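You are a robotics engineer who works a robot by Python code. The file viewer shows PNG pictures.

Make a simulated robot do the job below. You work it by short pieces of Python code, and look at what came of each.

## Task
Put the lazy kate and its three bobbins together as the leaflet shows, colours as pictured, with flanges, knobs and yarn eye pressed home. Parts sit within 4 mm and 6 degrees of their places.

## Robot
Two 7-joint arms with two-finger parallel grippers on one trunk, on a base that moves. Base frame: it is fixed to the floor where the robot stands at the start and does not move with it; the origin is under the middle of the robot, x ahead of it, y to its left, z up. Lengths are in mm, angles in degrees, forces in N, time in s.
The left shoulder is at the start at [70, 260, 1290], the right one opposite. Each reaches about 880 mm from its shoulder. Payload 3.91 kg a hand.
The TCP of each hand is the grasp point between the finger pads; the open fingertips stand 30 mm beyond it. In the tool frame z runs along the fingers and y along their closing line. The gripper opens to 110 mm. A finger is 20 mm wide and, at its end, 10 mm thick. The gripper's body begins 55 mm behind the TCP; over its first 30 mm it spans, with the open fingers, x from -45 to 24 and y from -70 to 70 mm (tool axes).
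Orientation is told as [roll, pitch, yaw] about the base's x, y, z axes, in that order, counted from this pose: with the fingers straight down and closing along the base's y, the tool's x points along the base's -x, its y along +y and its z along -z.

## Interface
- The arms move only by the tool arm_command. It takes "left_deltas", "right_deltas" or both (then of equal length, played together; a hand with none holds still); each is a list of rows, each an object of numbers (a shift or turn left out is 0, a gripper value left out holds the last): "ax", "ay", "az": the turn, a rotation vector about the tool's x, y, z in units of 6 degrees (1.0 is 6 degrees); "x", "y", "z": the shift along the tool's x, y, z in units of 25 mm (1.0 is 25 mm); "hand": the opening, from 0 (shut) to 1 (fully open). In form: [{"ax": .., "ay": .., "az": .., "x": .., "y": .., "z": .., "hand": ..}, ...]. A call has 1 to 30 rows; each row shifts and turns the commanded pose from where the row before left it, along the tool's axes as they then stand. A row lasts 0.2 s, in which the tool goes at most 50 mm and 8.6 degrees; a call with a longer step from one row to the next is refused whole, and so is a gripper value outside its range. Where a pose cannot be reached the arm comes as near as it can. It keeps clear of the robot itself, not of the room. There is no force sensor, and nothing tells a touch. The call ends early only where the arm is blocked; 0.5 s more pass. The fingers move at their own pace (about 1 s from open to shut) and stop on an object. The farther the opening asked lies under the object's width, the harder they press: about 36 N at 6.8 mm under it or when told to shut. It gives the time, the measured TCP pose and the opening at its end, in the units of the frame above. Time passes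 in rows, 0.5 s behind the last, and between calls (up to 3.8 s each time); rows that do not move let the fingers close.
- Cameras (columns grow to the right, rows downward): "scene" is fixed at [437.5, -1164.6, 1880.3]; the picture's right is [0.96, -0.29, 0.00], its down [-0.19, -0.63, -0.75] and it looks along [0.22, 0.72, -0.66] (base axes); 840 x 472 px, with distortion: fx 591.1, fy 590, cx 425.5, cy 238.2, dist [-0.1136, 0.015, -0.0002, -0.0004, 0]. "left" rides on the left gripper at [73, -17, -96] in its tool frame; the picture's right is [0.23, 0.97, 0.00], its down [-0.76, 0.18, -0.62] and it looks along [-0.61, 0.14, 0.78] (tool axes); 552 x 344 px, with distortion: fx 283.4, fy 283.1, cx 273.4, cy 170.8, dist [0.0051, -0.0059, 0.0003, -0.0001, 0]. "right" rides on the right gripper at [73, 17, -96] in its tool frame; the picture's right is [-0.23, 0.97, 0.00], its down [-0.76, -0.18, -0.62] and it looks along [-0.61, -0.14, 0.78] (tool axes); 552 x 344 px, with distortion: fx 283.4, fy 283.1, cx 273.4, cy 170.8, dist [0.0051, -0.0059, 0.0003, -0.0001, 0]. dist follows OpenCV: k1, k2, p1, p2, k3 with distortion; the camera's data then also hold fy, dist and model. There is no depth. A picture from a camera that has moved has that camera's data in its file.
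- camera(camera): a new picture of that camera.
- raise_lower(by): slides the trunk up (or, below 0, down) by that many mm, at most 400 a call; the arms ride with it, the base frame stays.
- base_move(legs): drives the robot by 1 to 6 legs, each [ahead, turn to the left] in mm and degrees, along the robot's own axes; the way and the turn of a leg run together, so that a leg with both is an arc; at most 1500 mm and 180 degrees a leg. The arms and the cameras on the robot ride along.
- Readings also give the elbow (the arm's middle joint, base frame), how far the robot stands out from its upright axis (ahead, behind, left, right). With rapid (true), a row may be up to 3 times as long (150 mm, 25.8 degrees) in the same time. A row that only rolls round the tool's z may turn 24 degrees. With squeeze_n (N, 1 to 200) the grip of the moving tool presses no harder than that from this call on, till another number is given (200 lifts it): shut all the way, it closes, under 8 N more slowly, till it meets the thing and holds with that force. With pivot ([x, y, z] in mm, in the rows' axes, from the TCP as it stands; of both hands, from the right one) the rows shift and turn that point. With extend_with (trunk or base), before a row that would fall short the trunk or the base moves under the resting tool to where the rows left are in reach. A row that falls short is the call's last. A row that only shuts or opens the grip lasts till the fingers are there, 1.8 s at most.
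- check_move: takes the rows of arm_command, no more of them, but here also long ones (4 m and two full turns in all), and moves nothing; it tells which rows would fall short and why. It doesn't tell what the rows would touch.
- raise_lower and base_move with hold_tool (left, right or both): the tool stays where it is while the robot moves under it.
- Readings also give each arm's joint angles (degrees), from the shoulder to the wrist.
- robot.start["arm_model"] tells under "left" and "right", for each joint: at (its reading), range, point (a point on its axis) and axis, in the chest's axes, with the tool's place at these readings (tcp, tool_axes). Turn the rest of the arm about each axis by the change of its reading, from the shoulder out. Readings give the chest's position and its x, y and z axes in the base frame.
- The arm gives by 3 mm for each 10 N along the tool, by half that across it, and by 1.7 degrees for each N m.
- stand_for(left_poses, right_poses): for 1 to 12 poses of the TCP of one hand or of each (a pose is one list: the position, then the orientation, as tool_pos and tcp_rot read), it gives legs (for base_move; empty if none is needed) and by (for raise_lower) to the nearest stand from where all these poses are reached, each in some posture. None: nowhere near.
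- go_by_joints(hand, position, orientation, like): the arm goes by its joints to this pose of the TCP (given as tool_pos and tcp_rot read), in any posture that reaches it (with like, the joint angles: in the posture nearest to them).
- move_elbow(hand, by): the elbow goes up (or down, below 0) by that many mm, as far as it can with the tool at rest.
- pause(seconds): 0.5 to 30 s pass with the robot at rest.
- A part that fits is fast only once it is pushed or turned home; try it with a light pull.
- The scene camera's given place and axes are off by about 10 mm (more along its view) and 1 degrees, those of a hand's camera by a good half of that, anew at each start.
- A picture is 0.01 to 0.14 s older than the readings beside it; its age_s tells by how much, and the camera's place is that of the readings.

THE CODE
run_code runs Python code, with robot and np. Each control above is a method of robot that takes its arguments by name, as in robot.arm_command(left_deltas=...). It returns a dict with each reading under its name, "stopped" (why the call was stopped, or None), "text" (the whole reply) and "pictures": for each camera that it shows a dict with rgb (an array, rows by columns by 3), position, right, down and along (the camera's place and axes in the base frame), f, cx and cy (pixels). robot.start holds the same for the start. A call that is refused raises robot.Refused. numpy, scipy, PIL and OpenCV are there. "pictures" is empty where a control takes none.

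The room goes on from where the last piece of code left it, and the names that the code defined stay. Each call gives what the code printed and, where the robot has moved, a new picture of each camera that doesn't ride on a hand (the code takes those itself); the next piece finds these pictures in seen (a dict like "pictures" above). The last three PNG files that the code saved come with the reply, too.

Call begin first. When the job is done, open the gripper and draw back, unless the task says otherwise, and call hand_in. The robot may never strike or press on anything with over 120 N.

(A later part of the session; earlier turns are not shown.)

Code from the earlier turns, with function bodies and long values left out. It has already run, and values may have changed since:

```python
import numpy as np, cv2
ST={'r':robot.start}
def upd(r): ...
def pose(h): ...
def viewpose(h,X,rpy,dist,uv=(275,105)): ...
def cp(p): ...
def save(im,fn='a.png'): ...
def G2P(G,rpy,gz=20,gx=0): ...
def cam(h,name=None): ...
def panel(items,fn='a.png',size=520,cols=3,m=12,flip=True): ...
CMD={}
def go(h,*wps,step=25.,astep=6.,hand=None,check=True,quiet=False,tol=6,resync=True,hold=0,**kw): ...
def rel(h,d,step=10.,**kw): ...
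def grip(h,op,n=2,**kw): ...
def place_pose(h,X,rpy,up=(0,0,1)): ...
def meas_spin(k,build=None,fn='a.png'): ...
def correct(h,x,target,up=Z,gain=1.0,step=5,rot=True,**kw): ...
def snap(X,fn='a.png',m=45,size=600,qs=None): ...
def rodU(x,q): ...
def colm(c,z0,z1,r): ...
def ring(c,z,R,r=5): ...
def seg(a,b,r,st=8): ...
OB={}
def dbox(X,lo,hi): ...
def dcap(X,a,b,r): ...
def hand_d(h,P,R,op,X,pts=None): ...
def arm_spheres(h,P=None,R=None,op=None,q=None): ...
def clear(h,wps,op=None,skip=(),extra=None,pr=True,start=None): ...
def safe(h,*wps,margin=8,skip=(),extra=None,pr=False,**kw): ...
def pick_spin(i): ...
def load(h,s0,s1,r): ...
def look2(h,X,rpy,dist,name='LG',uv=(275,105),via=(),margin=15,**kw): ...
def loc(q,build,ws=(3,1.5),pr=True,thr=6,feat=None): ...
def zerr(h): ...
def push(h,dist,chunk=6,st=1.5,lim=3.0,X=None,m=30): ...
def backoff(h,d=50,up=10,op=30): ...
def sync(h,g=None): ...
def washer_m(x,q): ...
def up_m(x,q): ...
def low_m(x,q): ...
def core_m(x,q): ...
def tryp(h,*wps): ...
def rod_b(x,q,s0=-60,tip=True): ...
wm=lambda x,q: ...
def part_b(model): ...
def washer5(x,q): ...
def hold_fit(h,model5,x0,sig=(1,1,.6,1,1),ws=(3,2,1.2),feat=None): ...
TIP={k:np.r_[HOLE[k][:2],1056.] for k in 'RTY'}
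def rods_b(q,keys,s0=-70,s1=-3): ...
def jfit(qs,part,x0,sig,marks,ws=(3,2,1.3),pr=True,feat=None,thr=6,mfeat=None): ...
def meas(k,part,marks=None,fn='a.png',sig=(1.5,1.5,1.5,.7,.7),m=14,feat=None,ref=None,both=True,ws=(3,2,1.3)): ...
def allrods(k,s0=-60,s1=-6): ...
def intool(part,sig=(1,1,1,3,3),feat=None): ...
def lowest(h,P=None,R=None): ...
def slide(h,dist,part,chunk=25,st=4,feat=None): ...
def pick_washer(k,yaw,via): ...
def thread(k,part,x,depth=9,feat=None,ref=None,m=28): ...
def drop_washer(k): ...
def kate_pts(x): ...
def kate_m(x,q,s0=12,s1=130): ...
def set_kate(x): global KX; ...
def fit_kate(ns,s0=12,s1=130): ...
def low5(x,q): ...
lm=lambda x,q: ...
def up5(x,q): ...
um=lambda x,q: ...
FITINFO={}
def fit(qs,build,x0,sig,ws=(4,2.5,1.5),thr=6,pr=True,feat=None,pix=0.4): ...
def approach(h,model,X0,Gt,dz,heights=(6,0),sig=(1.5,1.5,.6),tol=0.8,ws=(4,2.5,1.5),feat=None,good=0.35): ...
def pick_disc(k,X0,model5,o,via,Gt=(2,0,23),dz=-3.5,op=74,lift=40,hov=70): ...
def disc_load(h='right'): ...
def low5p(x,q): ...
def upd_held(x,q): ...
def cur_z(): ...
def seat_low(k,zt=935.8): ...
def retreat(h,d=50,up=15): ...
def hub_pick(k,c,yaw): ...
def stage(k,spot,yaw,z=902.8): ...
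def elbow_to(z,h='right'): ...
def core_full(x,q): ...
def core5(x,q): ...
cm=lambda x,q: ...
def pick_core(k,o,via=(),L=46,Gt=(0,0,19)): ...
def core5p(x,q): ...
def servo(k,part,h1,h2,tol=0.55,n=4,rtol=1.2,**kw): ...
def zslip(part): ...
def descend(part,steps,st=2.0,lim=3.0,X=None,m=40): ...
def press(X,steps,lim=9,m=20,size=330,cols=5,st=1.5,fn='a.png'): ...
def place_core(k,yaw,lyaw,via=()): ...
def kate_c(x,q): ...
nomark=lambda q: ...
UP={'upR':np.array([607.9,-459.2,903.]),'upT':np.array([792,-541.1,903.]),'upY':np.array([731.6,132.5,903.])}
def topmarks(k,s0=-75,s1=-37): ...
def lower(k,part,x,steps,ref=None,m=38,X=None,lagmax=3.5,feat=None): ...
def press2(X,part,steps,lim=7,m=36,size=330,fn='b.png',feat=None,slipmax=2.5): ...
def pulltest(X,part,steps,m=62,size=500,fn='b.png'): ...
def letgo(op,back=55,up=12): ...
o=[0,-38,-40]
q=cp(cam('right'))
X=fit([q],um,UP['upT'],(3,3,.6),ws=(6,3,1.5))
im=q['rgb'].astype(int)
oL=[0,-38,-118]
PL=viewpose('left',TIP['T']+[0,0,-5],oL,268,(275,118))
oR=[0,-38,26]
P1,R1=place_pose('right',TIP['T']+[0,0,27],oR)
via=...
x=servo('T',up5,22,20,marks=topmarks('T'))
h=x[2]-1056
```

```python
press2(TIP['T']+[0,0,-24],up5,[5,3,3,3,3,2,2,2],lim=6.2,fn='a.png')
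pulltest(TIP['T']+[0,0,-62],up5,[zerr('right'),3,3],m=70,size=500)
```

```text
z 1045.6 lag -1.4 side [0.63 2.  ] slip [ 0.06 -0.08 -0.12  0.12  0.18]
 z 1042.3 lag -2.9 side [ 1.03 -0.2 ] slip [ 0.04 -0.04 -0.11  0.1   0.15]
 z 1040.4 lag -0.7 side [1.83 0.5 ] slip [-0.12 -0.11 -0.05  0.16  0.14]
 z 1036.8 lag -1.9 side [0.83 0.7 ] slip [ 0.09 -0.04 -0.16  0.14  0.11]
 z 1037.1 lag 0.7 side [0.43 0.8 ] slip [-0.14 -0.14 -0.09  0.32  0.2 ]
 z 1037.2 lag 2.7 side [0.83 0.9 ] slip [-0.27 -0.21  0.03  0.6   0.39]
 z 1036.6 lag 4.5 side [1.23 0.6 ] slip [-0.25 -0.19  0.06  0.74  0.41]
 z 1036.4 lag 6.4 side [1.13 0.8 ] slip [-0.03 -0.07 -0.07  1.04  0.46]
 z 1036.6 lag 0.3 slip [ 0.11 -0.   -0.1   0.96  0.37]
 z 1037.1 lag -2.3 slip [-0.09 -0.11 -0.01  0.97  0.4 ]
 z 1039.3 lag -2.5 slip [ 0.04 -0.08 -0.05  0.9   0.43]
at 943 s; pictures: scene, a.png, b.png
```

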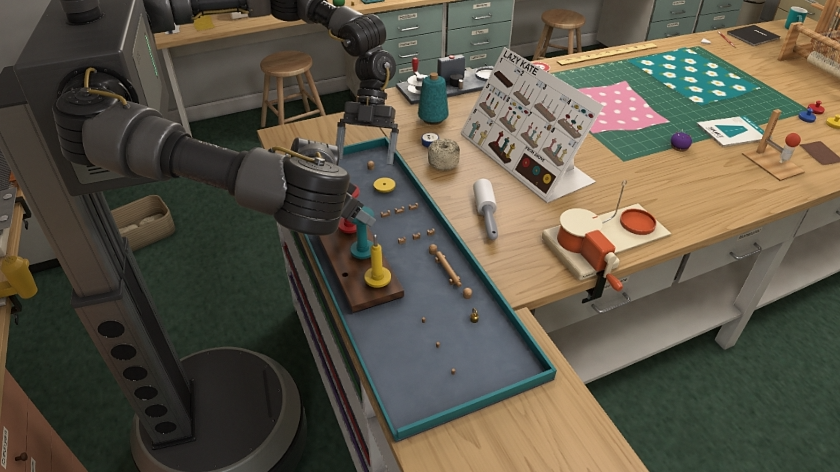

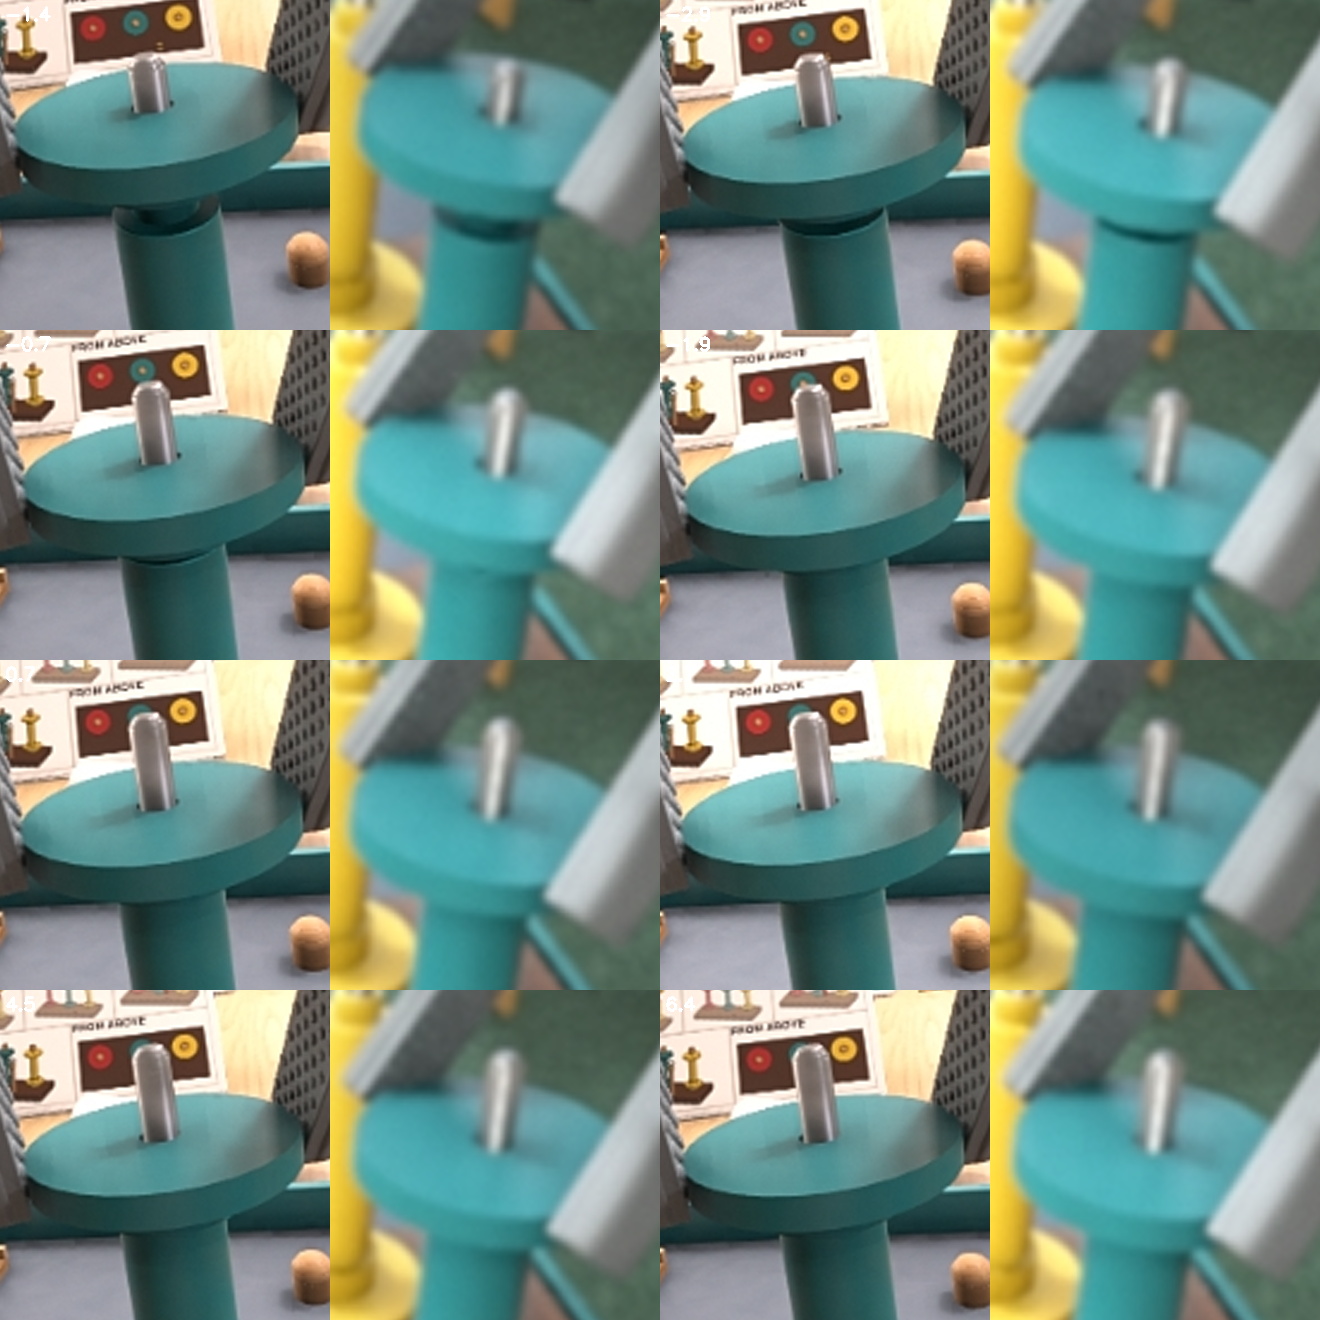

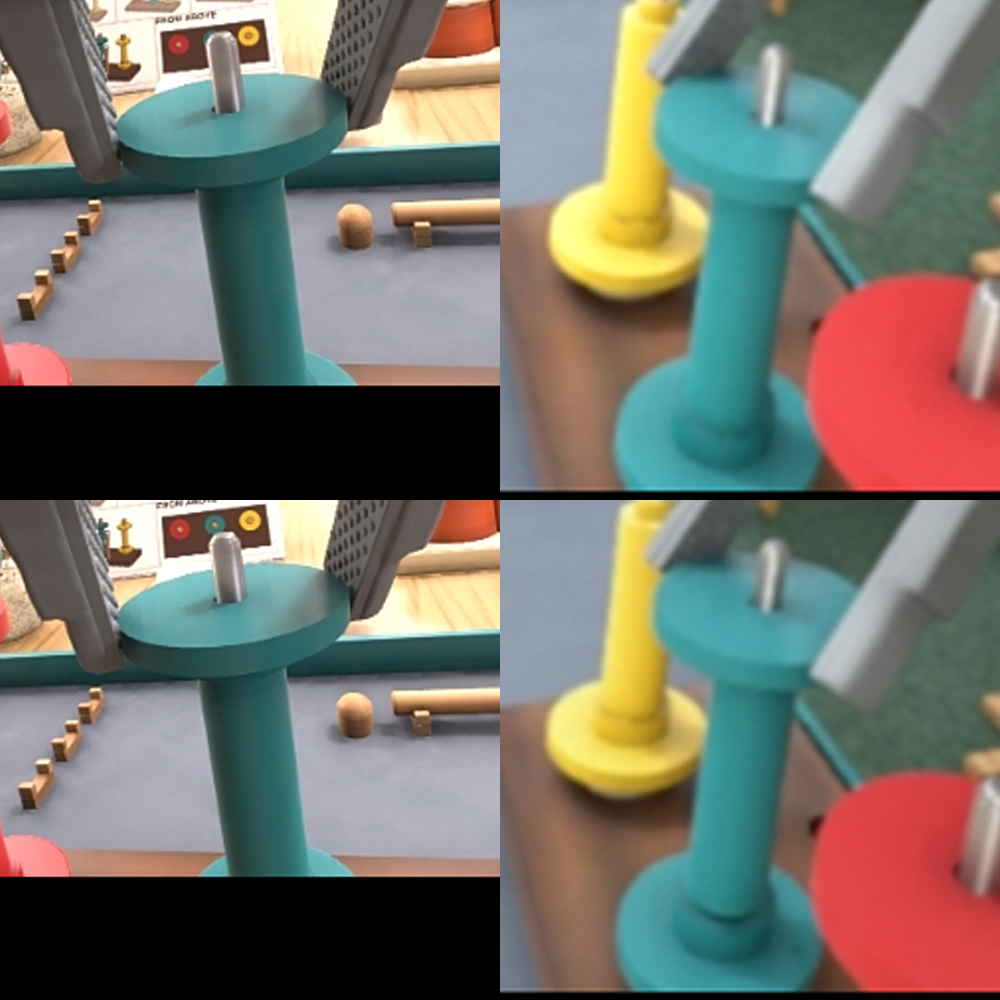

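```python
press2(TIP['T']+[0,0,-62],up5,[3,3,3,3],lim=5,m=70,size=330)
def letgo(op,back=55,up=12,bias=0):
    lag=zerr('right')-bias;d=(pose('right')[0]-CMD['right'][0])
    rel('right',[d[0]*.3,d[1]*.3,lag],step=1.5,hold=1,tol=25)
    grip('right',op); retreat('right',back,up)
letgo(78,back=50,up=25,bias=-1)
OB['upTon']=[np.r_[TIP['T'][:2]+22*np.array([np.cos(t),np.sin(t)]),1033,8] for t in np.linspace(0,2*np.pi,12,endpoint=False)]
snap(TIP['T']+[0,0,-62],'a.png',m=85,size=700)
print(ST['r']['text'])
```

```text
z 1036.9 lag -2.0 side [-0.07  0.1 ] slip [-0.21 -0.14  0.04  0.99  0.42]
 z 1036.5 lag 0.5 side [-0.37  2.4 ] slip [ 0.14 -0.03 -0.13  0.96  0.45]
 z 1036.5 lag 3.4 side [-0.27  2.3 ] slip [ 0.1  -0.   -0.08  1.05  0.44]
 z 1036.4 lag 6.3 side [-0.87  2.4 ] slip [ 0.27  0.05 -0.15  1.05  0.46]
right t 947.0 [ 599.8 -149.1 1053.1] err [ 1.39  0.58 -0.4 ] [ -0.3 -38.   26.4] op 58.6 q [  80   36 -111  121  -39  -50  127] elb [ 481 -459 1348]
right opening 78.4 None
right t 950.3 [ 553.7 -170.9 1077.1] err [ 0.17  0.38 -0.49] [ -0.3 -38.1  26.3] op 78.4 q [  82   39 -112  132  -46  -55  136] elb [ 475 -480 1364]
t: 950.3
left_tool_pos: [655.6, -27.2, 1132.9]
left_tcp_rot: [-0.3, -37.7, -117.9]
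left_opening: 110.1
left_joint angles: [89.1, 8.1, -103.5, 68.4, -53.1, 34.7, 41.5]
left_elbow: [550.4, 280.4, 1403.3]
right_tool_pos: [553.7, -170.9, 1077.1]
right_tcp_rot: [-0.3, -38.1, 26.3]
right_opening: 78.4
right_joint angles: [82.4, 39.3, -112.5, 132.2, -45.7, -54.8, 136.2]
right_elbow: [475.3, -479.9, 1364.4]
right joints allow a turn about the tool's z of: [30.0, -300.0]
trunk travel left (down, up): [-935.0, 5.0]
robot x, y, heading: [95.6, -0.7, -0.4]
stands out: [669.0, 284.0, 361.0, 553.0]
chest position: [100.2, -0.7, 1418.3]
chest axes: [[1.0, -0.0043, -0.0001], [0.0043, 1.0, 0.0], [0.0001, 0.0, 1.0]]
at 950 s; pictures: scene, b.png, a.png
```

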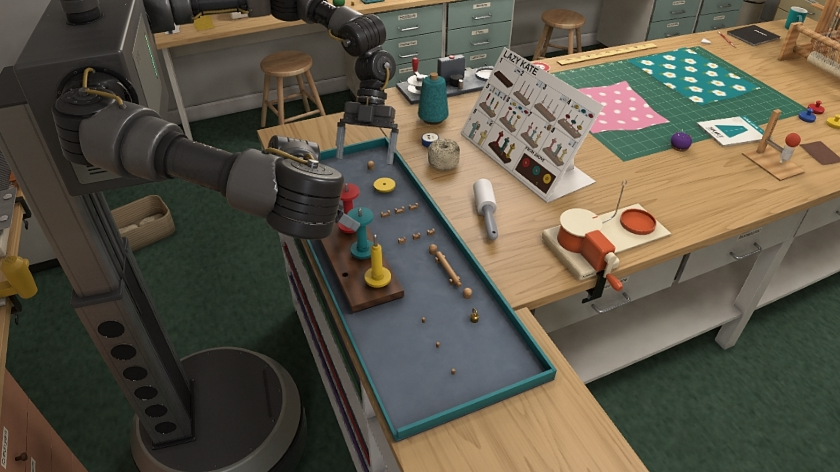

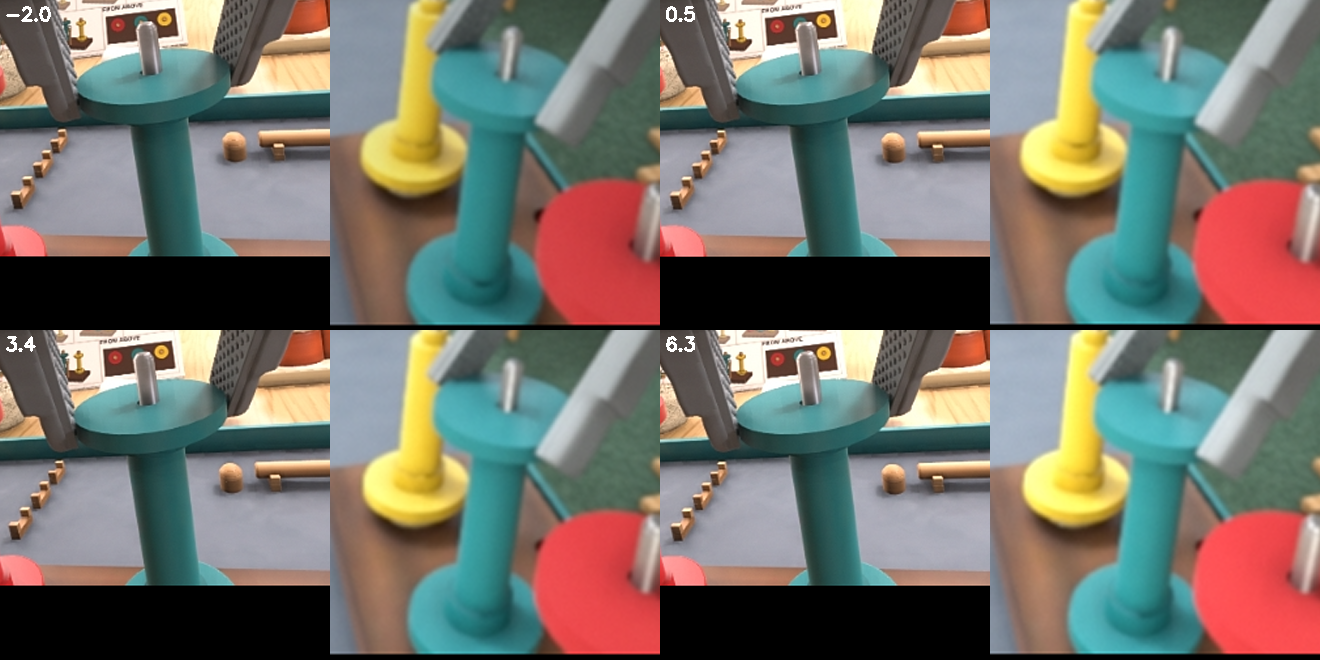

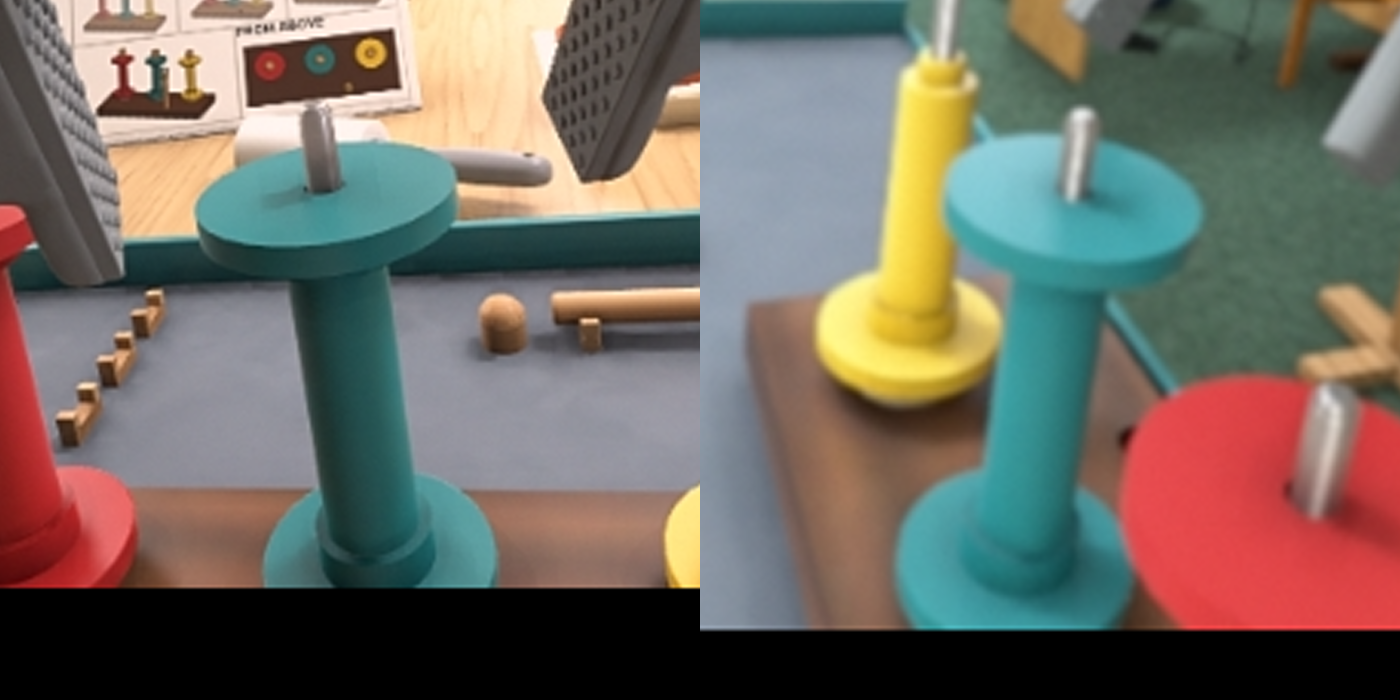

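```python
PARK=(np.array([560,420,1230.]),[0,-30,-90])
print(tryp('left',(np.array([660,60,1200.]),[0,-36,-112]),PARK))
safe('left',(np.array([660,60,1200.]),[0,-36,-112]),PARK,step=25,pr=True)
v1=(np.array([560,-160,1160.]),[0,-38,30]);v2=(np.array([680,40,1160.]),[0,-38,45])
for yaw in (30,45,60,75,90):
    o=[0,-38,yaw];Pg=G2P(UP['upY']+[0,0,-3.5],o,23,2)
    print(yaw,Pg,tryp('right',v1,v2,(Pg+[0,0,120],o),(Pg,o)))
    clear('right',[v1,v2,(Pg+[0,0,120],o),(Pg,o)],op=74,skip=['upY'])
```

```text
every row is in reach
  clr finger:67(rodR) body:150(rodR) cam:186(upRon) wrist:184(rodR) arm:228(rodR)
  clr finger:166(upRon) body:245(other) cam:286(upRon) wrist:277(rodR) arm:321(rodR)
left t 954.9 [ 558.3  419.6 1229.5] err [-1.7 -0.4 -0.5] [  0.  -30.1 -90.1] op 110.1 q [ 105   71 -102  101  -75   31   35] elb [ 321  608 1461]
30 [720.7  126.21 918.86] every row is in reach
  clr finger:39(upTon) body:99(rodY) cam:164(upTon) wrist:146(upTon) arm:190(rodY)
  clr finger:72(rodR) body:130(rodT) cam:119(rodR) wrist:157(rodR) arm:192(rodR)
  clr finger:114(rim) body:106(upRon) cam:74(upRon) wrist:100(upRon) arm:112(rodR)
  clr finger:50(rim) body:73(upRon) cam:66(kate) wrist:37(upRon) arm:29(upRon)
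45 [722.7  123.6  918.86] every row is in reach
  clr finger:39(upTon) body:99(rodY) cam:164(upTon) wrist:146(upTon) arm:190(rodY)
  clr finger:72(rodR) body:130(rodT) cam:119(rodR) wrist:157(rodR) arm:192(rodR)
  clr finger:108(rim) body:118(upRon) cam:49(upRon) wrist:92(upRon) arm:101(rodR)
  clr finger:42(rim) body:86(rim) cam:34(upRon) wrist:18(upRon) arm:12(upRon)
60 [725.31 121.6  918.86] every row is in reach
  clr finger:39(upTon) body:99(rodY) cam:164(upTon) wrist:146(upTon) arm:190(rodY)
  clr finger:72(rodR) body:130(rodT) cam:119(rodR) wrist:157(rodR) arm:192(rodR)
  clr finger:103(rim) body:118(upRon) cam:35(upRon) wrist:92(upRon) arm:100(rodR)
  clr finger:36(rim) body:71(rim) cam:16(upRon) wrist:18(upRon) arm:12(upRon)
75 [728.34 120.34 918.86] right hand would fall short: row 22 (row 22: the arm is stretched; short by 8.0 mm and 0.0 degrees; the last pose is in reach with the trunk moved by -150.0 mm; with exte
  clr finger:39(upTon) body:99(rodY) cam:164(upTon) wrist:146(upTon) arm:190(rodY)
  clr finger:72(rodR) body:130(rodT) cam:119(rodR) wrist:157(rodR) arm:192(rodR)
  clr finger:101(rim) body:107(upRon) cam:45(upRon) wrist:99(upRon) arm:111(rodR)
  clr finger:33(rim) body:52(rim) cam:29(upRon) wrist:34(upRon) arm:14(upRon)
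90 [731.6  119.92 918.86] right hand would fall short: row 21, 22, 23 (row 21: joint 3 at its end (1 is at the shoulder); short by 9.0 mm and 0.0 degrees; the last pose is in reach with the trunk 
  clr finger:39(upTon) body:99(rodY) cam:164(upTon) wrist:146(upTon) arm:190(rodY)
  clr finger:72(rodR) body:130(rodT) cam:119(rodR) wrist:157(rodR) arm:192(rodR)
  clr finger:99(rim) body:100(upRon) cam:62(upRon) wrist:112(upRon) arm:128(upRon)
  clr finger:29(rim) body:37(rim) cam:63(upRon) wrist:62(upRon) arm:28(upRon)
at 955 s; pictures: scene
```

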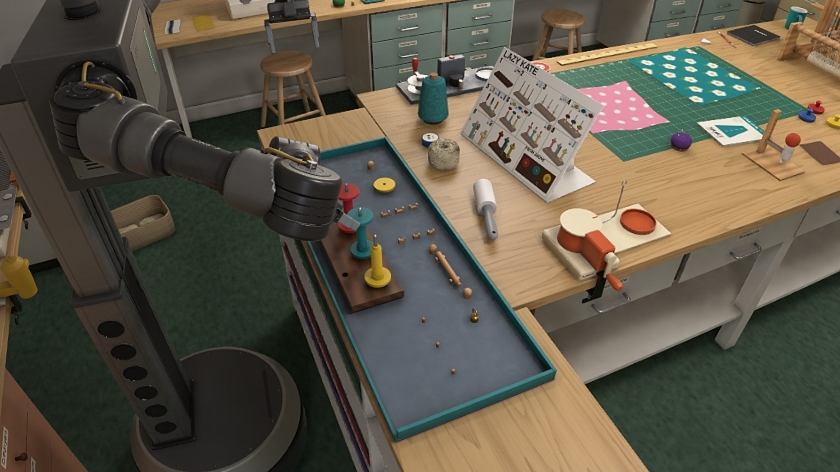

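```python
for t,yaw in ((-38,20),(-38,10),(-32,30),(-32,20),(-32,10)):
    o=[0,t,yaw];Pg=G2P(UP['upY']+[0,0,-3.5],o,23,2);v2=(np.array([690,60,1170.]),[0,t,30])
    print(t,yaw,Pg,tryp('right',v1,v2,(Pg+[0,0,120],o),(Pg,o)))
    clear('right',[v1,v2,(Pg+[0,0,120],o),(Pg,o)],op=74,skip=['upY'])
for t in(-38,-32):
  for yaw in (48,30,15):
    o=[0,t,yaw];Pg=G2P(TIP['Y']+[0,0,25],o,21,0);print(t,yaw,tryp('right',(Pg+[0,0,40],o),(Pg+[0,0,-55],o)))
```

```text
-38 20 [719.77 128.2  918.86] every row is in reach
  clr finger:39(upTon) body:99(rodY) cam:164(upTon) wrist:146(upTon) arm:190(rodY)
  clr finger:74(rodT) body:135(rodT) cam:135(rodR) wrist:165(rodR) arm:202(rodR)
  clr finger:113(knobC) body:101(upRon) cam:99(upRon) wrist:110(upRon) arm:124(upRon)
  clr finger:51(knobC) body:68(upRon) cam:88(kate) wrist:54(upRon) arm:47(upRon)
-38 10 [719.21 130.31 918.86] right hand would fall short: row 23 (row 23: the arm would meet the robot's body; short by 21.0 mm and 0.0 degrees; the last pose is in reach with the trunk moved by -100
  clr finger:39(upTon) body:99(rodY) cam:164(upTon) wrist:146(upTon) arm:190(rodY)
  clr finger:74(rodT) body:135(rodT) cam:135(rodR) wrist:165(rodR) arm:202(rodR)
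  clr finger:112(knobC) body:100(upRon) cam:113(upRon) wrist:121(upRon) arm:137(upRon)
  clr finger:49(knobC) body:71(upRon) cam:94(rim) wrist:74(upRon) arm:56(upRon)
-32 30 [722.51 127.25 920.06] every row is in reach
  clr finger:39(upTon) body:99(rodY) cam:164(upTon) wrist:146(upTon) arm:190(rodY)
  clr finger:74(rodT) body:137(rodT) cam:145(rodR) wrist:170(rodR) arm:210(rodR)
  clr finger:115(rim) body:118(upRon) cam:90(upRon) wrist:115(upRon) arm:130(rodR)
  clr finger:50(rim) body:84(upRon) cam:73(upRon) wrist:53(upRon) arm:48(upRon)
-32 20 [721.74 128.91 920.06] right hand would fall short: row 22 (row 22: the arm would meet the robot's body; short by 18.0 mm and 0.0 degrees; the last pose is in reach with the trunk moved by -100
  clr finger:39(upTon) body:99(rodY) cam:164(upTon) wrist:146(upTon) arm:190(rodY)
  clr finger:74(rodT) body:137(rodT) cam:145(rodR) wrist:170(rodR) arm:210(rodR)
  clr finger:114(knobC) body:112(upRon) cam:109(upRon) wrist:122(upRon) arm:139(upRon)
  clr finger:51(knobC) body:77(upRon) cam:96(kate) wrist:67(upRon) arm:49(upRon)
-32 10 [721.27 130.68 920.06] right hand would fall short: row 21, 22 (row 21: the arm would meet the robot's body; short by 20.0 mm and 0.0 degrees; the last pose is in reach with the trunk moved by 
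  clr finger:39(upTon) body:99(rodY) cam:164(upTon) wrist:146(upTon) arm:190(rodY)
  clr finger:74(rodT) body:137(rodT) cam:145(rodR) wrist:170(rodR) arm:210(rodR)
  clr finger:112(knobC) body:108(upRon) cam:123(upRon) wrist:132(upRon) arm:150(upRon)
  clr finger:49(knobC) body:77(knobC) cam:109(rim) wrist:82(upRon) arm:50(upRon)
-38 48 every row is in reach
-38 30 every row is in reach
-38 15 every row is in reach
-32 48 every row is in reach
-32 30 every row is in reach
-32 15 every row is in reach
at 955 s; pictures: scene
```

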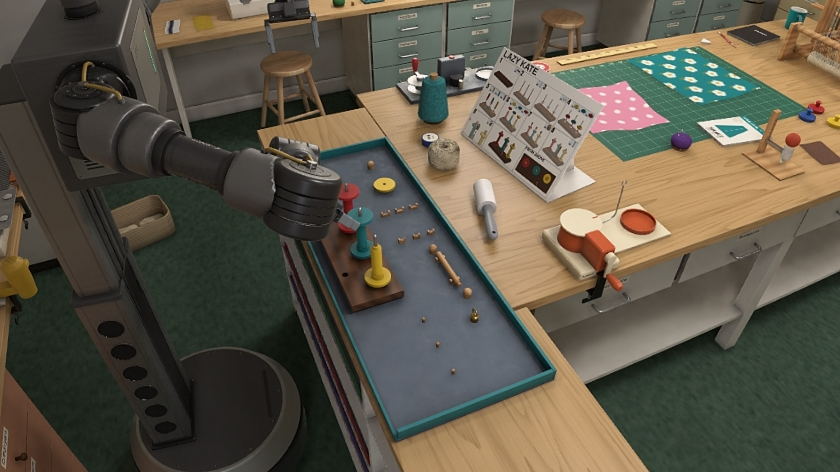

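```python
safe('right',(np.array([540,-180,1190.]),[0,-36,24]),step=16,pr=True)
r=upd(robot.base_move(legs=[[0,15]]));print(r['stopped'],r['robot x, y, heading']);sync('right',1);sync('left',1);print(pose('right')[0],r['right_tcp_rot'])
for t,yaw in ((-36,30),(-36,20),(-36,10),(-36,0)):
    o=[0,t,yaw];Pg=G2P(UP['upY']+[0,0,-3.5],o,23,2);v2=(np.array([690,90,1170.]),[0,t,25])
    print(t,yaw,Pg,tryp('right',v2,(Pg+[0,0,120],o),(Pg,o)))
    clear('right',[v2,(Pg+[0,0,120],o),(Pg,o)],op=74,skip=['upY'])
```

```text
clr finger:42(upTon) body:101(rodY) cam:166(upTon) wrist:147(upTon) arm:191(rodY)
right t 957.1 [ 541.4 -178.7 1189.7] err [ 1.4  1.3 -0.3] [ -0.1 -35.8  24. ] op 78.4 q [ 116   28 -131  144  -48  -43  168] elb [ 490 -417 1557]
None [98.1, 2.2, 14.9]
[ 572.5  -58.5 1190.4] [-0.2, -35.7, 38.9]
-36 30 [721.29 126.55 919.28] every row is in reach
  clr finger:102(rodR) body:153(rodR) cam:156(rodR) wrist:182(rodR) arm:216(rodR)
  clr finger:114(rim) body:110(upRon) cam:83(upRon) wrist:105(upRon) arm:118(rodR)
  clr finger:50(rim) body:77(upRon) cam:70(kate) wrist:42(upRon) arm:37(upRon)
-36 20 [720.42 128.43 919.28] every row is in reach
  clr finger:102(rodR) body:153(rodR) cam:156(rodR) wrist:182(rodR) arm:216(rodR)
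  clr finger:114(knobC) body:105(upRon) cam:106(upRon) wrist:114(upRon) arm:129(upRon)
  clr finger:51(knobC) body:71(upRon) cam:91(kate) wrist:58(upRon) arm:53(upRon)
-36 10 [719.88 130.43 919.28] every row is in reach
  clr finger:102(rodR) body:153(rodR) cam:156(rodR) wrist:182(rodR) arm:216(rodR)
  clr finger:112(knobC) body:102(upRon) cam:126(upRon) wrist:125(upRon) arm:141(upRon)
  clr finger:49(knobC) body:73(upRon) cam:99(rim) wrist:77(upRon) arm:72(upRon)
-36 0 [719.7  132.5  919.28] every row is in reach
  clr finger:102(rodR) body:153(rodR) cam:156(rodR) wrist:182(rodR) arm:216(rodR)
  clr finger:112(knobC) body:104(upRon) cam:141(upRon) wrist:137(upRon) arm:155(upRon)
  clr finger:46(knobC) body:67(knobC) cam:103(rim) wrist:95(upRon) arm:93(upRon)
at 959 s; pictures: scene
```

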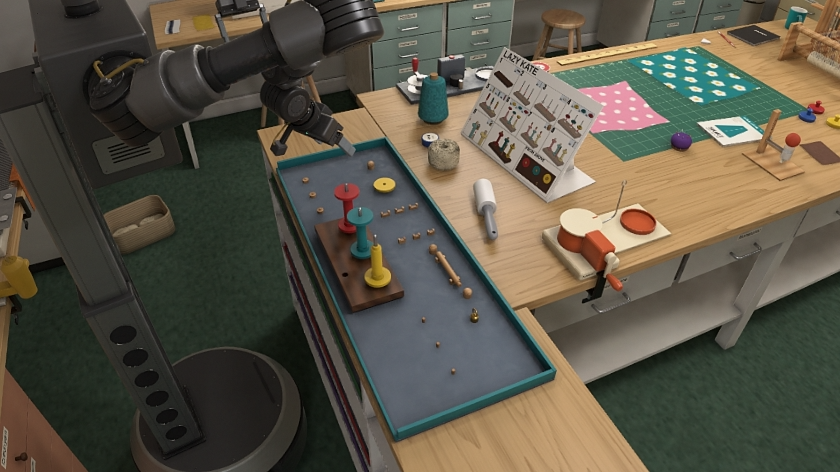

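```python
print(pose('left'))
o=[0,-37,5]
safe('right',(np.array([700,90,1170.]),[0,-37,15]),(np.array([780,100,1120.]),[0,-37,5]),step=16,astep=5,hold=2,pr=True,hand=100)
q=cp(cam('right','leaf9'))
im=q['rgb'][::-1,::-1];save(cv2.resize(im,None,fx=2.5,fy=2.5,interpolation=cv2.INTER_CUBIC),'a.png')
import glob;print(sorted(glob.glob('*.png')))
```

```text
(array([ 434.5,  523.9, 1231.3]), array([[-0.23,  0.96,  0.13],
       [ 0.83,  0.26, -0.49],
       [-0.5 , -0.  , -0.86]]))
  clr finger:106(rodR) body:152(rodR) cam:158(rodR) wrist:182(rodR) arm:217(rodR)
  clr finger:139(far) body:163(upRon) cam:159(upRon) wrist:184(upRon) arm:201(rodR)
Traceback (most recent call last):
  File "code140", line 3, in <module>
    safe('right',(np.array([700,90,1170.]),[0,-37,15]),(np.array([780,100,1120.]),[0,-37,5]),step=16,astep=5,hold=2,pr=True,hand=100)
    ~~~~^^^^^^^^^^^^^^^^^^^^^^^^^^^^^^^^^^^^^^^^^^^^^^^^^^^^^^^^^^^^^^^^^^^^^^^^^^^^^^^^^^^^^^^^^^^^^^^^^^^^^^^^^^^^^^^^^^^^^^^^^^^^^
  File "code43", line 67, in safe
    return go(h,*wps,**kw)
  File "code33", line 20, in go
    if 'every row' not in t: raise RuntimeError(t)
                             ^^^^^^^^^^^^^^^^^^^^^
RuntimeError: right hand would fall short: row 2, 3, 4, 5, 6, 7 (row 2: joint 3, 7 at its end (1 is at the shoulder); short by 10.0 mm and 2.0 degrees; another posture of the arm reaches the last pose; with extend_with the robot looks for a place from which the rows are in reach)
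at 959 s; pictures: scene
```

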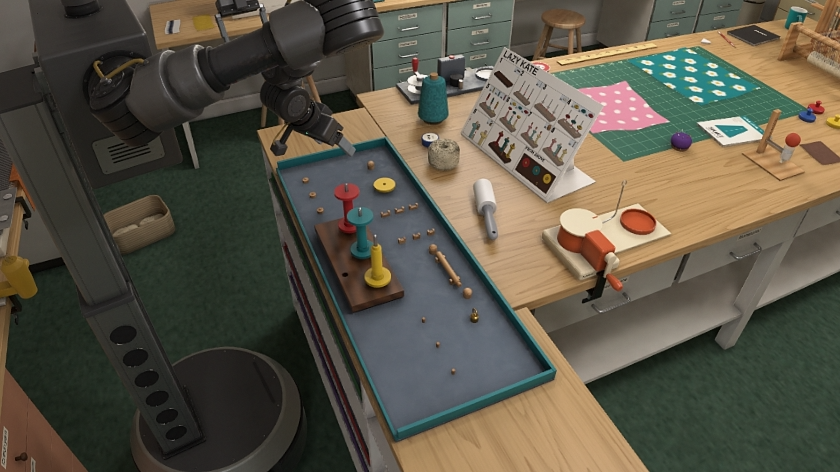

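```python
w=[(np.array([690,90,1150.]),[0,-36,32]),(np.array([780,90,1110.]),[0,-37,12])]
print(tryp('right',*w))
safe('right',*w,step=16,astep=5,hold=2,pr=True,hand=100)
q=cp(cam('right','leaf9'))
im=q['rgb'][::-1,::-1];save(cv2.resize(im,None,fx=2.5,fy=2.5,interpolation=cv2.INTER_CUBIC),'a.png')
import glob;print(sorted(glob.glob('*.png')))
```

```text
every row is in reach
  clr finger:101(rodR) body:141(rodR) cam:136(rodR) wrist:166(rodR) arm:197(rodR)
  clr finger:138(far) body:155(upRon) cam:131(upRon) wrist:164(rodR) arm:181(rodR)
right t 963.6 [ 779.3   88.6 1109.8] err [-0.7 -1.4 -0.2] [  0.3 -36.9  12. ] op 100.8 q [  90    9 -109   78  -59  -32  160] elb [ 607 -169 1409]
['a.png', 'b.png', 'c.png']
at 964 s; pictures: scene, a.png
```

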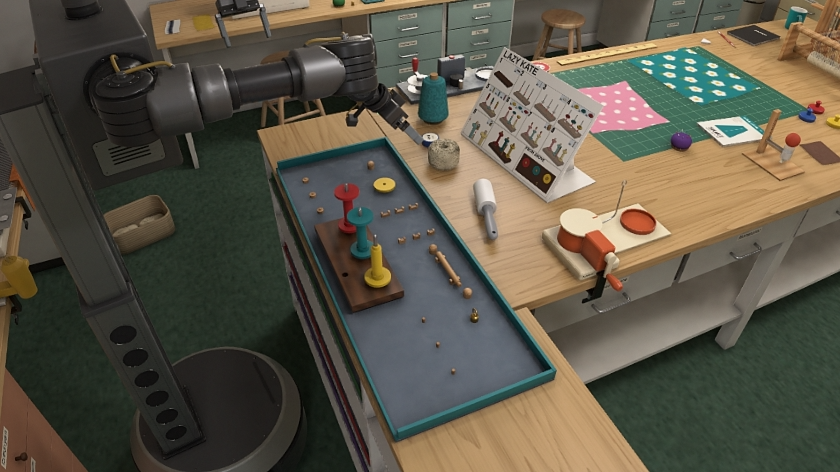

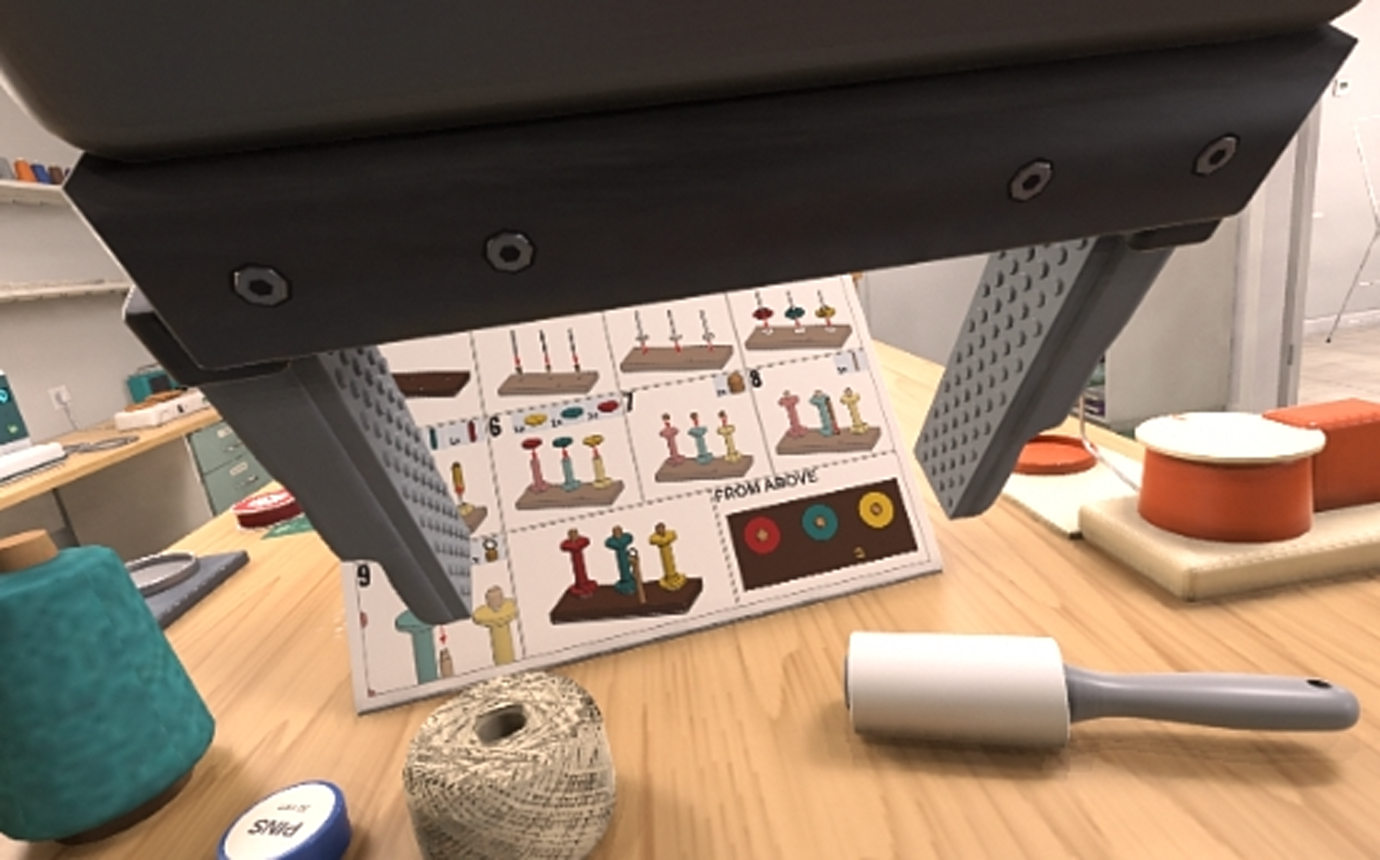

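```python
o=[0,-37,12];Pg=G2P(UP['upY']+[0,0,-3.5],o,23,2)
print(tryp('right',(Pg+[0,0,140],o),(Pg,o)))
safe('right',(Pg+[0,0,140],o),(Pg+[0,0,65],o),step=12,astep=5,hold=2,hand=74,pr=True)
q=cp(cam('right'));X=fit([q],um,UP['upY'],(3,3,.6),ws=(6,3,1.5));print(X,FITINFO['good'])
panel([(q,um(X,q))],size=800,m=60)
```

```text
every row is in reach
  clr finger:124(knobC) body:111(upRon) cam:126(upRon) wrist:134(upRon) arm:152(upRon)
  clr finger:56(upY) body:76(upRon) cam:117(upRon) wrist:91(upRon) arm:97(upRon)
right t 967.1 [723.8 129.4 984.2] err [ 4.18 -0.55  0.13] [  0.1 -37.   11.9] op 74.7 q [  70    3 -102   69  -51  -47  148] elb [ 573 -136 1289]
fit [731.82 132.5  903.46] sd [0.19 0.04 0.16] n [76] mad 0.09
[731.82 132.5  903.46] 0.646551724137931
at 967 s; pictures: scene, a.png
```

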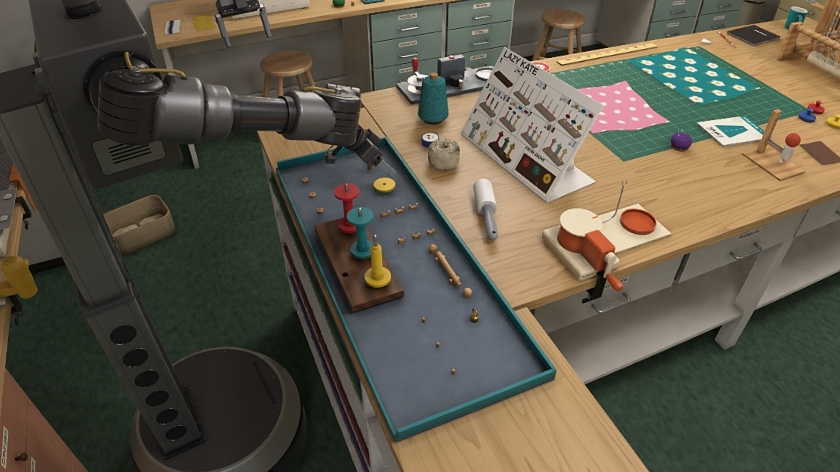

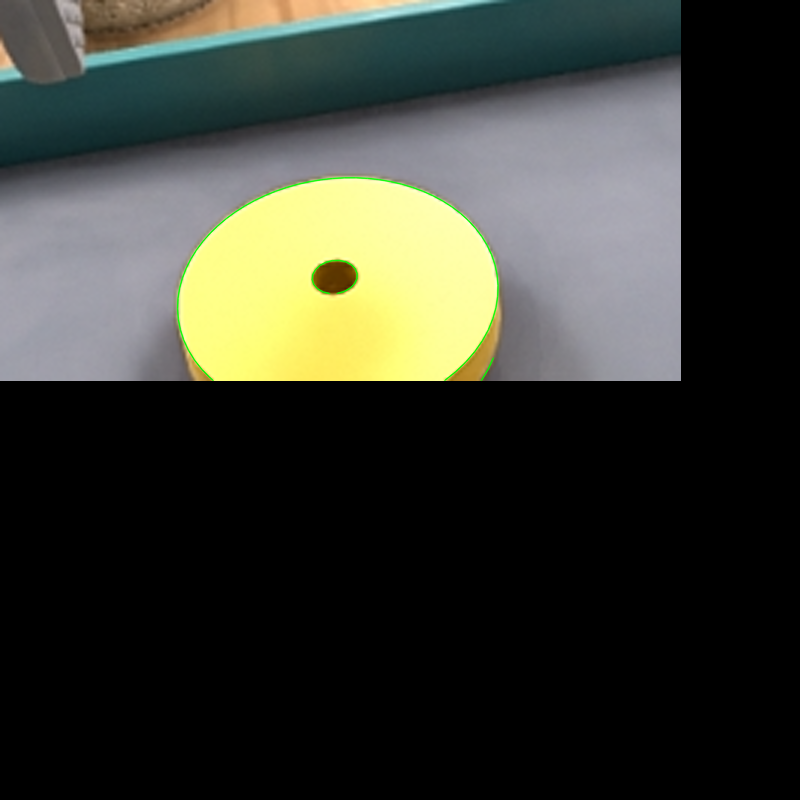

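```python
pick_disc('upY',X,up5,o,[],hov=50,lift=60)
```

```text
right t 967.8 [721.6 130.1 970.2] err [1.75 0.14 0.67] [  0.1 -37.   12. ] op 74.7 q [  69    3 -104   67  -48  -47  146] elb [ 571 -137 1282]
  clr finger:49(knobC) body:72(upRon) cam:97(rim) wrist:72(upRon) arm:65(upRon)
right t 969.1 [721.1 130.4 948.2] err [1.25 0.44 0.67] [  0.1 -37.   12. ] op 74.7 q [  67    2 -105   64  -44  -46  143] elb [ 564 -129 1270]
 part-nominal [-0.93  0.04  0.07] to go [ -1.38   0.49 -28.02] good 1.00
 part-nominal [-0.19  0.67 -0.13] to go [  0.69  -0.95 -12.5 ] good 1.00
 part-nominal [-1.49 -0.24 -0.81] to go [-0.1   1.43  0.19] good 1.00
 part-nominal [-1.18 -0.13  0.47] to go [-0.44  0.02  0.54] good 1.00
right opening 58.3 None
fit [731.04 131.98 902.81  -0.33   0.04] sd [0.27 0.05 0.12 0.11 0.11] n [109] mad 0.09
held [ 0.67 -0.02 20.73] [-0.6  0.  -0.8]
right t 976.7 [718.9 130.1 979.6] err [-0.16 -0.82  0.39] [  0.1 -37.   11.9] op 58.3 q [  69    3 -102   69  -50  -48  147] elb [ 571 -136 1291]
slip [-0.18  0.03  0.06  0.05 -0.04]
at 977 s; pictures: scene, a.png
```

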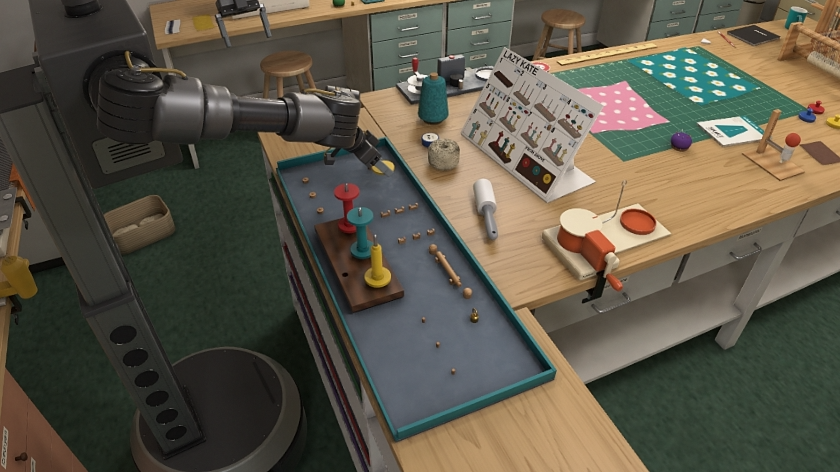

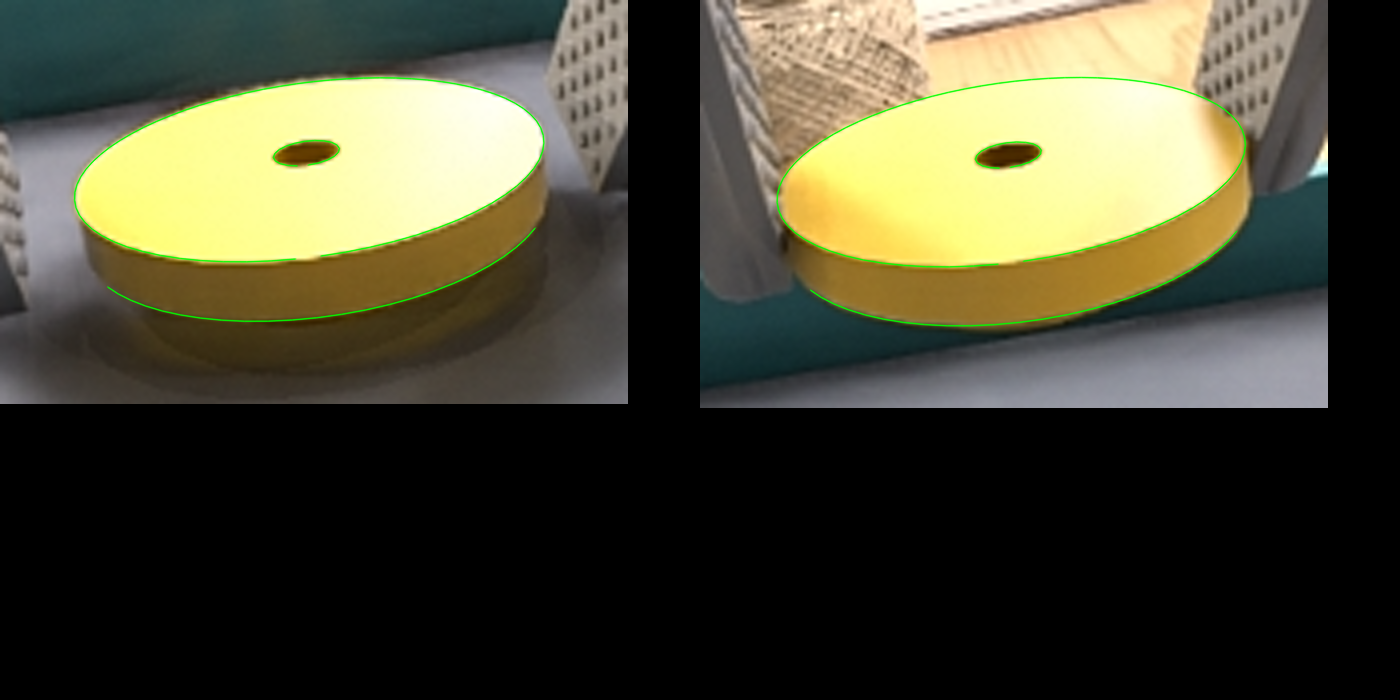

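```python
w=[(CMD['right'][0]+[10,0,130],None),(np.array([690,20,1150.]),[0,-37,40])]
safe('right',*w,step=16,astep=5,hold=1,pr=True,extra=disc_load())
r=upd(robot.base_move(legs=[[0,-15]]));print(r['stopped'],r['robot x, y, heading']);sync('right',1);sync('left',1);print(pose('right')[0],r['right_tcp_rot'],pose('left')[0])
e,y=intool(up5);print('slip',e)
oR=[0,-37,28]
P1,R1=place_pose('right',TIP['Y']+[0,0,27],oR)
safe('right',(P1+[20,0,45],R1),extra=disc_load(),step=16,astep=5,hold=1,pr=True)
for yaw in (-118,-108,-98,-75):
    oL=[0,-38,yaw];PL=viewpose('left',TIP['Y']+[0,0,-5],oL,268,(275,118));vl=(np.array([660,60,1210.]),[0,-36,-100])
    print(yaw,PL,tryp('left',vl,(PL+[0,0,40],oL),(PL,oL)));clear('left',[vl,(PL+[0,0,40],oL),(PL,oL)])
```

```text
clr finger:82(knobC) body:79(upRon) cam:117(upRon) wrist:95(upRon) arm:103(upRon) load:69(rim)
  clr finger:126(upRon) body:135(rodR) cam:106(rodR) wrist:146(rodR) arm:174(rodR) load:102(upRon)
right t 980.7 [ 692.7   20.1 1149.9] err [ 2.7  0.1 -0.1] [  0.  -37.2  40.2] op 58.3 q [ 81  33 -87 111 -64 -36 132] elb [ 596 -322 1374]
None [100.7, -0.5, -0.8]
[ 676.4 -138.1 1150.2] [-0.1, -37.2, 24.7] [ 562.6  414.4 1230.1]
slip [ 0.14  0.07 -0.17  0.25  0.09]
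  clr finger:62(rodY) body:119(rodY) cam:128(rodT) wrist:151(rodY) arm:191(rodY) load:38(rodY)
right t 985.0 [ 631.2 -250.  1143.9] err [ 1.76 -0.04 -1.13] [  0.4 -36.7  27.7] op 58.3 q [ 77  53 -86 122 -56 -31 118] elb [ 409 -547 1371]
-118 [ 666.46 -126.46 1132.16] every row is in reach
  clr finger:159(rodR) body:244(rodR) cam:281(upRon) wrist:277(rodR) arm:321(rodR)
  clr finger:77(other) body:92(other) cam:170(rodR) wrist:134(other) arm:171(other)
  clr finger:55(rodT) body:89(other) cam:137(upRon) wrist:125(other) arm:158(other)
-108 [ 645.28 -120.16 1132.16] every row is in reach
  clr finger:159(rodR) body:244(rodR) cam:281(upRon) wrist:277(rodR) arm:321(rodR)
  clr finger:73(other) body:84(other) cam:152(rodR) wrist:126(other) arm:164(other)
  clr finger:56(rodT) body:81(other) cam:118(rodR) wrist:118(other) arm:150(other)
-98 [ 623.32 -117.64 1132.16] every row is in reach
  clr finger:159(rodR) body:244(rodR) cam:281(upRon) wrist:277(rodR) arm:321(rodR)
  clr finger:70(other) body:77(other) cam:141(rodR) wrist:119(other) arm:157(other)
  clr finger:64(rodT) body:74(other) cam:105(rodR) wrist:110(other) arm:143(other)
-75 [ 573.53 -126.37 1132.16] every row is in reach
  clr finger:159(rodR) body:244(rodR) cam:281(upRon) wrist:277(rodR) arm:321(rodR)
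  clr finger:59(other) body:64(other) cam:152(rodR) wrist:105(other) arm:144(other)
  clr finger:52(rodT) body:61(other) cam:118(rodR) wrist:96(other) arm:129(other)
at 985 s; pictures: scene
```

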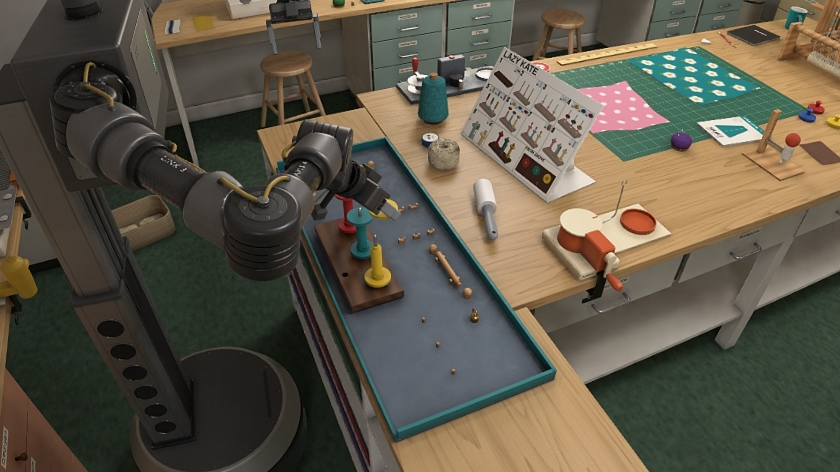

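```python
oL=[0,-38,-116];PL=viewpose('left',TIP['Y']+[0,0,-5],oL,268,(275,118))
safe('left',vl,(PL+[0,0,40],oL),(PL,oL),step=20,hold=1)
print(tryp('right',(P1+[0,0,25],R1),(P1,R1),(P1+[0,0,-55],R1)))
go('right',(P1+[0,0,22],R1),(P1,R1),step=6,hold=2)
x,Q=meas('Y',up5,marks=topmarks('Y'),ws=(5,3,2,1.3))
```

```text
left t 992.3 [ 662.7 -123.5 1132.1] err [ 0.38  1.41 -0.06] [  -0.1  -37.9 -115.9] op 110.1 q [  87   -6 -106   52  -50   37   44] elb [ 542  183 1401]
every row is in reach
right t 994.7 [ 609.2 -250.7 1099.7] err [-0.24 -0.74 -0.33] [  0.3 -36.7  27.8] op 58.3 q [ 69  54 -86 122 -49 -36 111] elb [ 391 -554 1342]
jfit sd [0.22 0.13 0.45 0.12 0.12] cams [-0.2   0.46 -0.19 -1.3  -0.    0.25] n [(107, 47), (80, 44)]
pred [-0.9  -0.82 26.65  0.06 -0.03] meas [-1.18 -0.3  26.32  0.37  0.14]
   in tool [ 0.75 -0.01 20.78] held [ 0.67 -0.02 20.73]
at 995 s; pictures: scene, a.png
```

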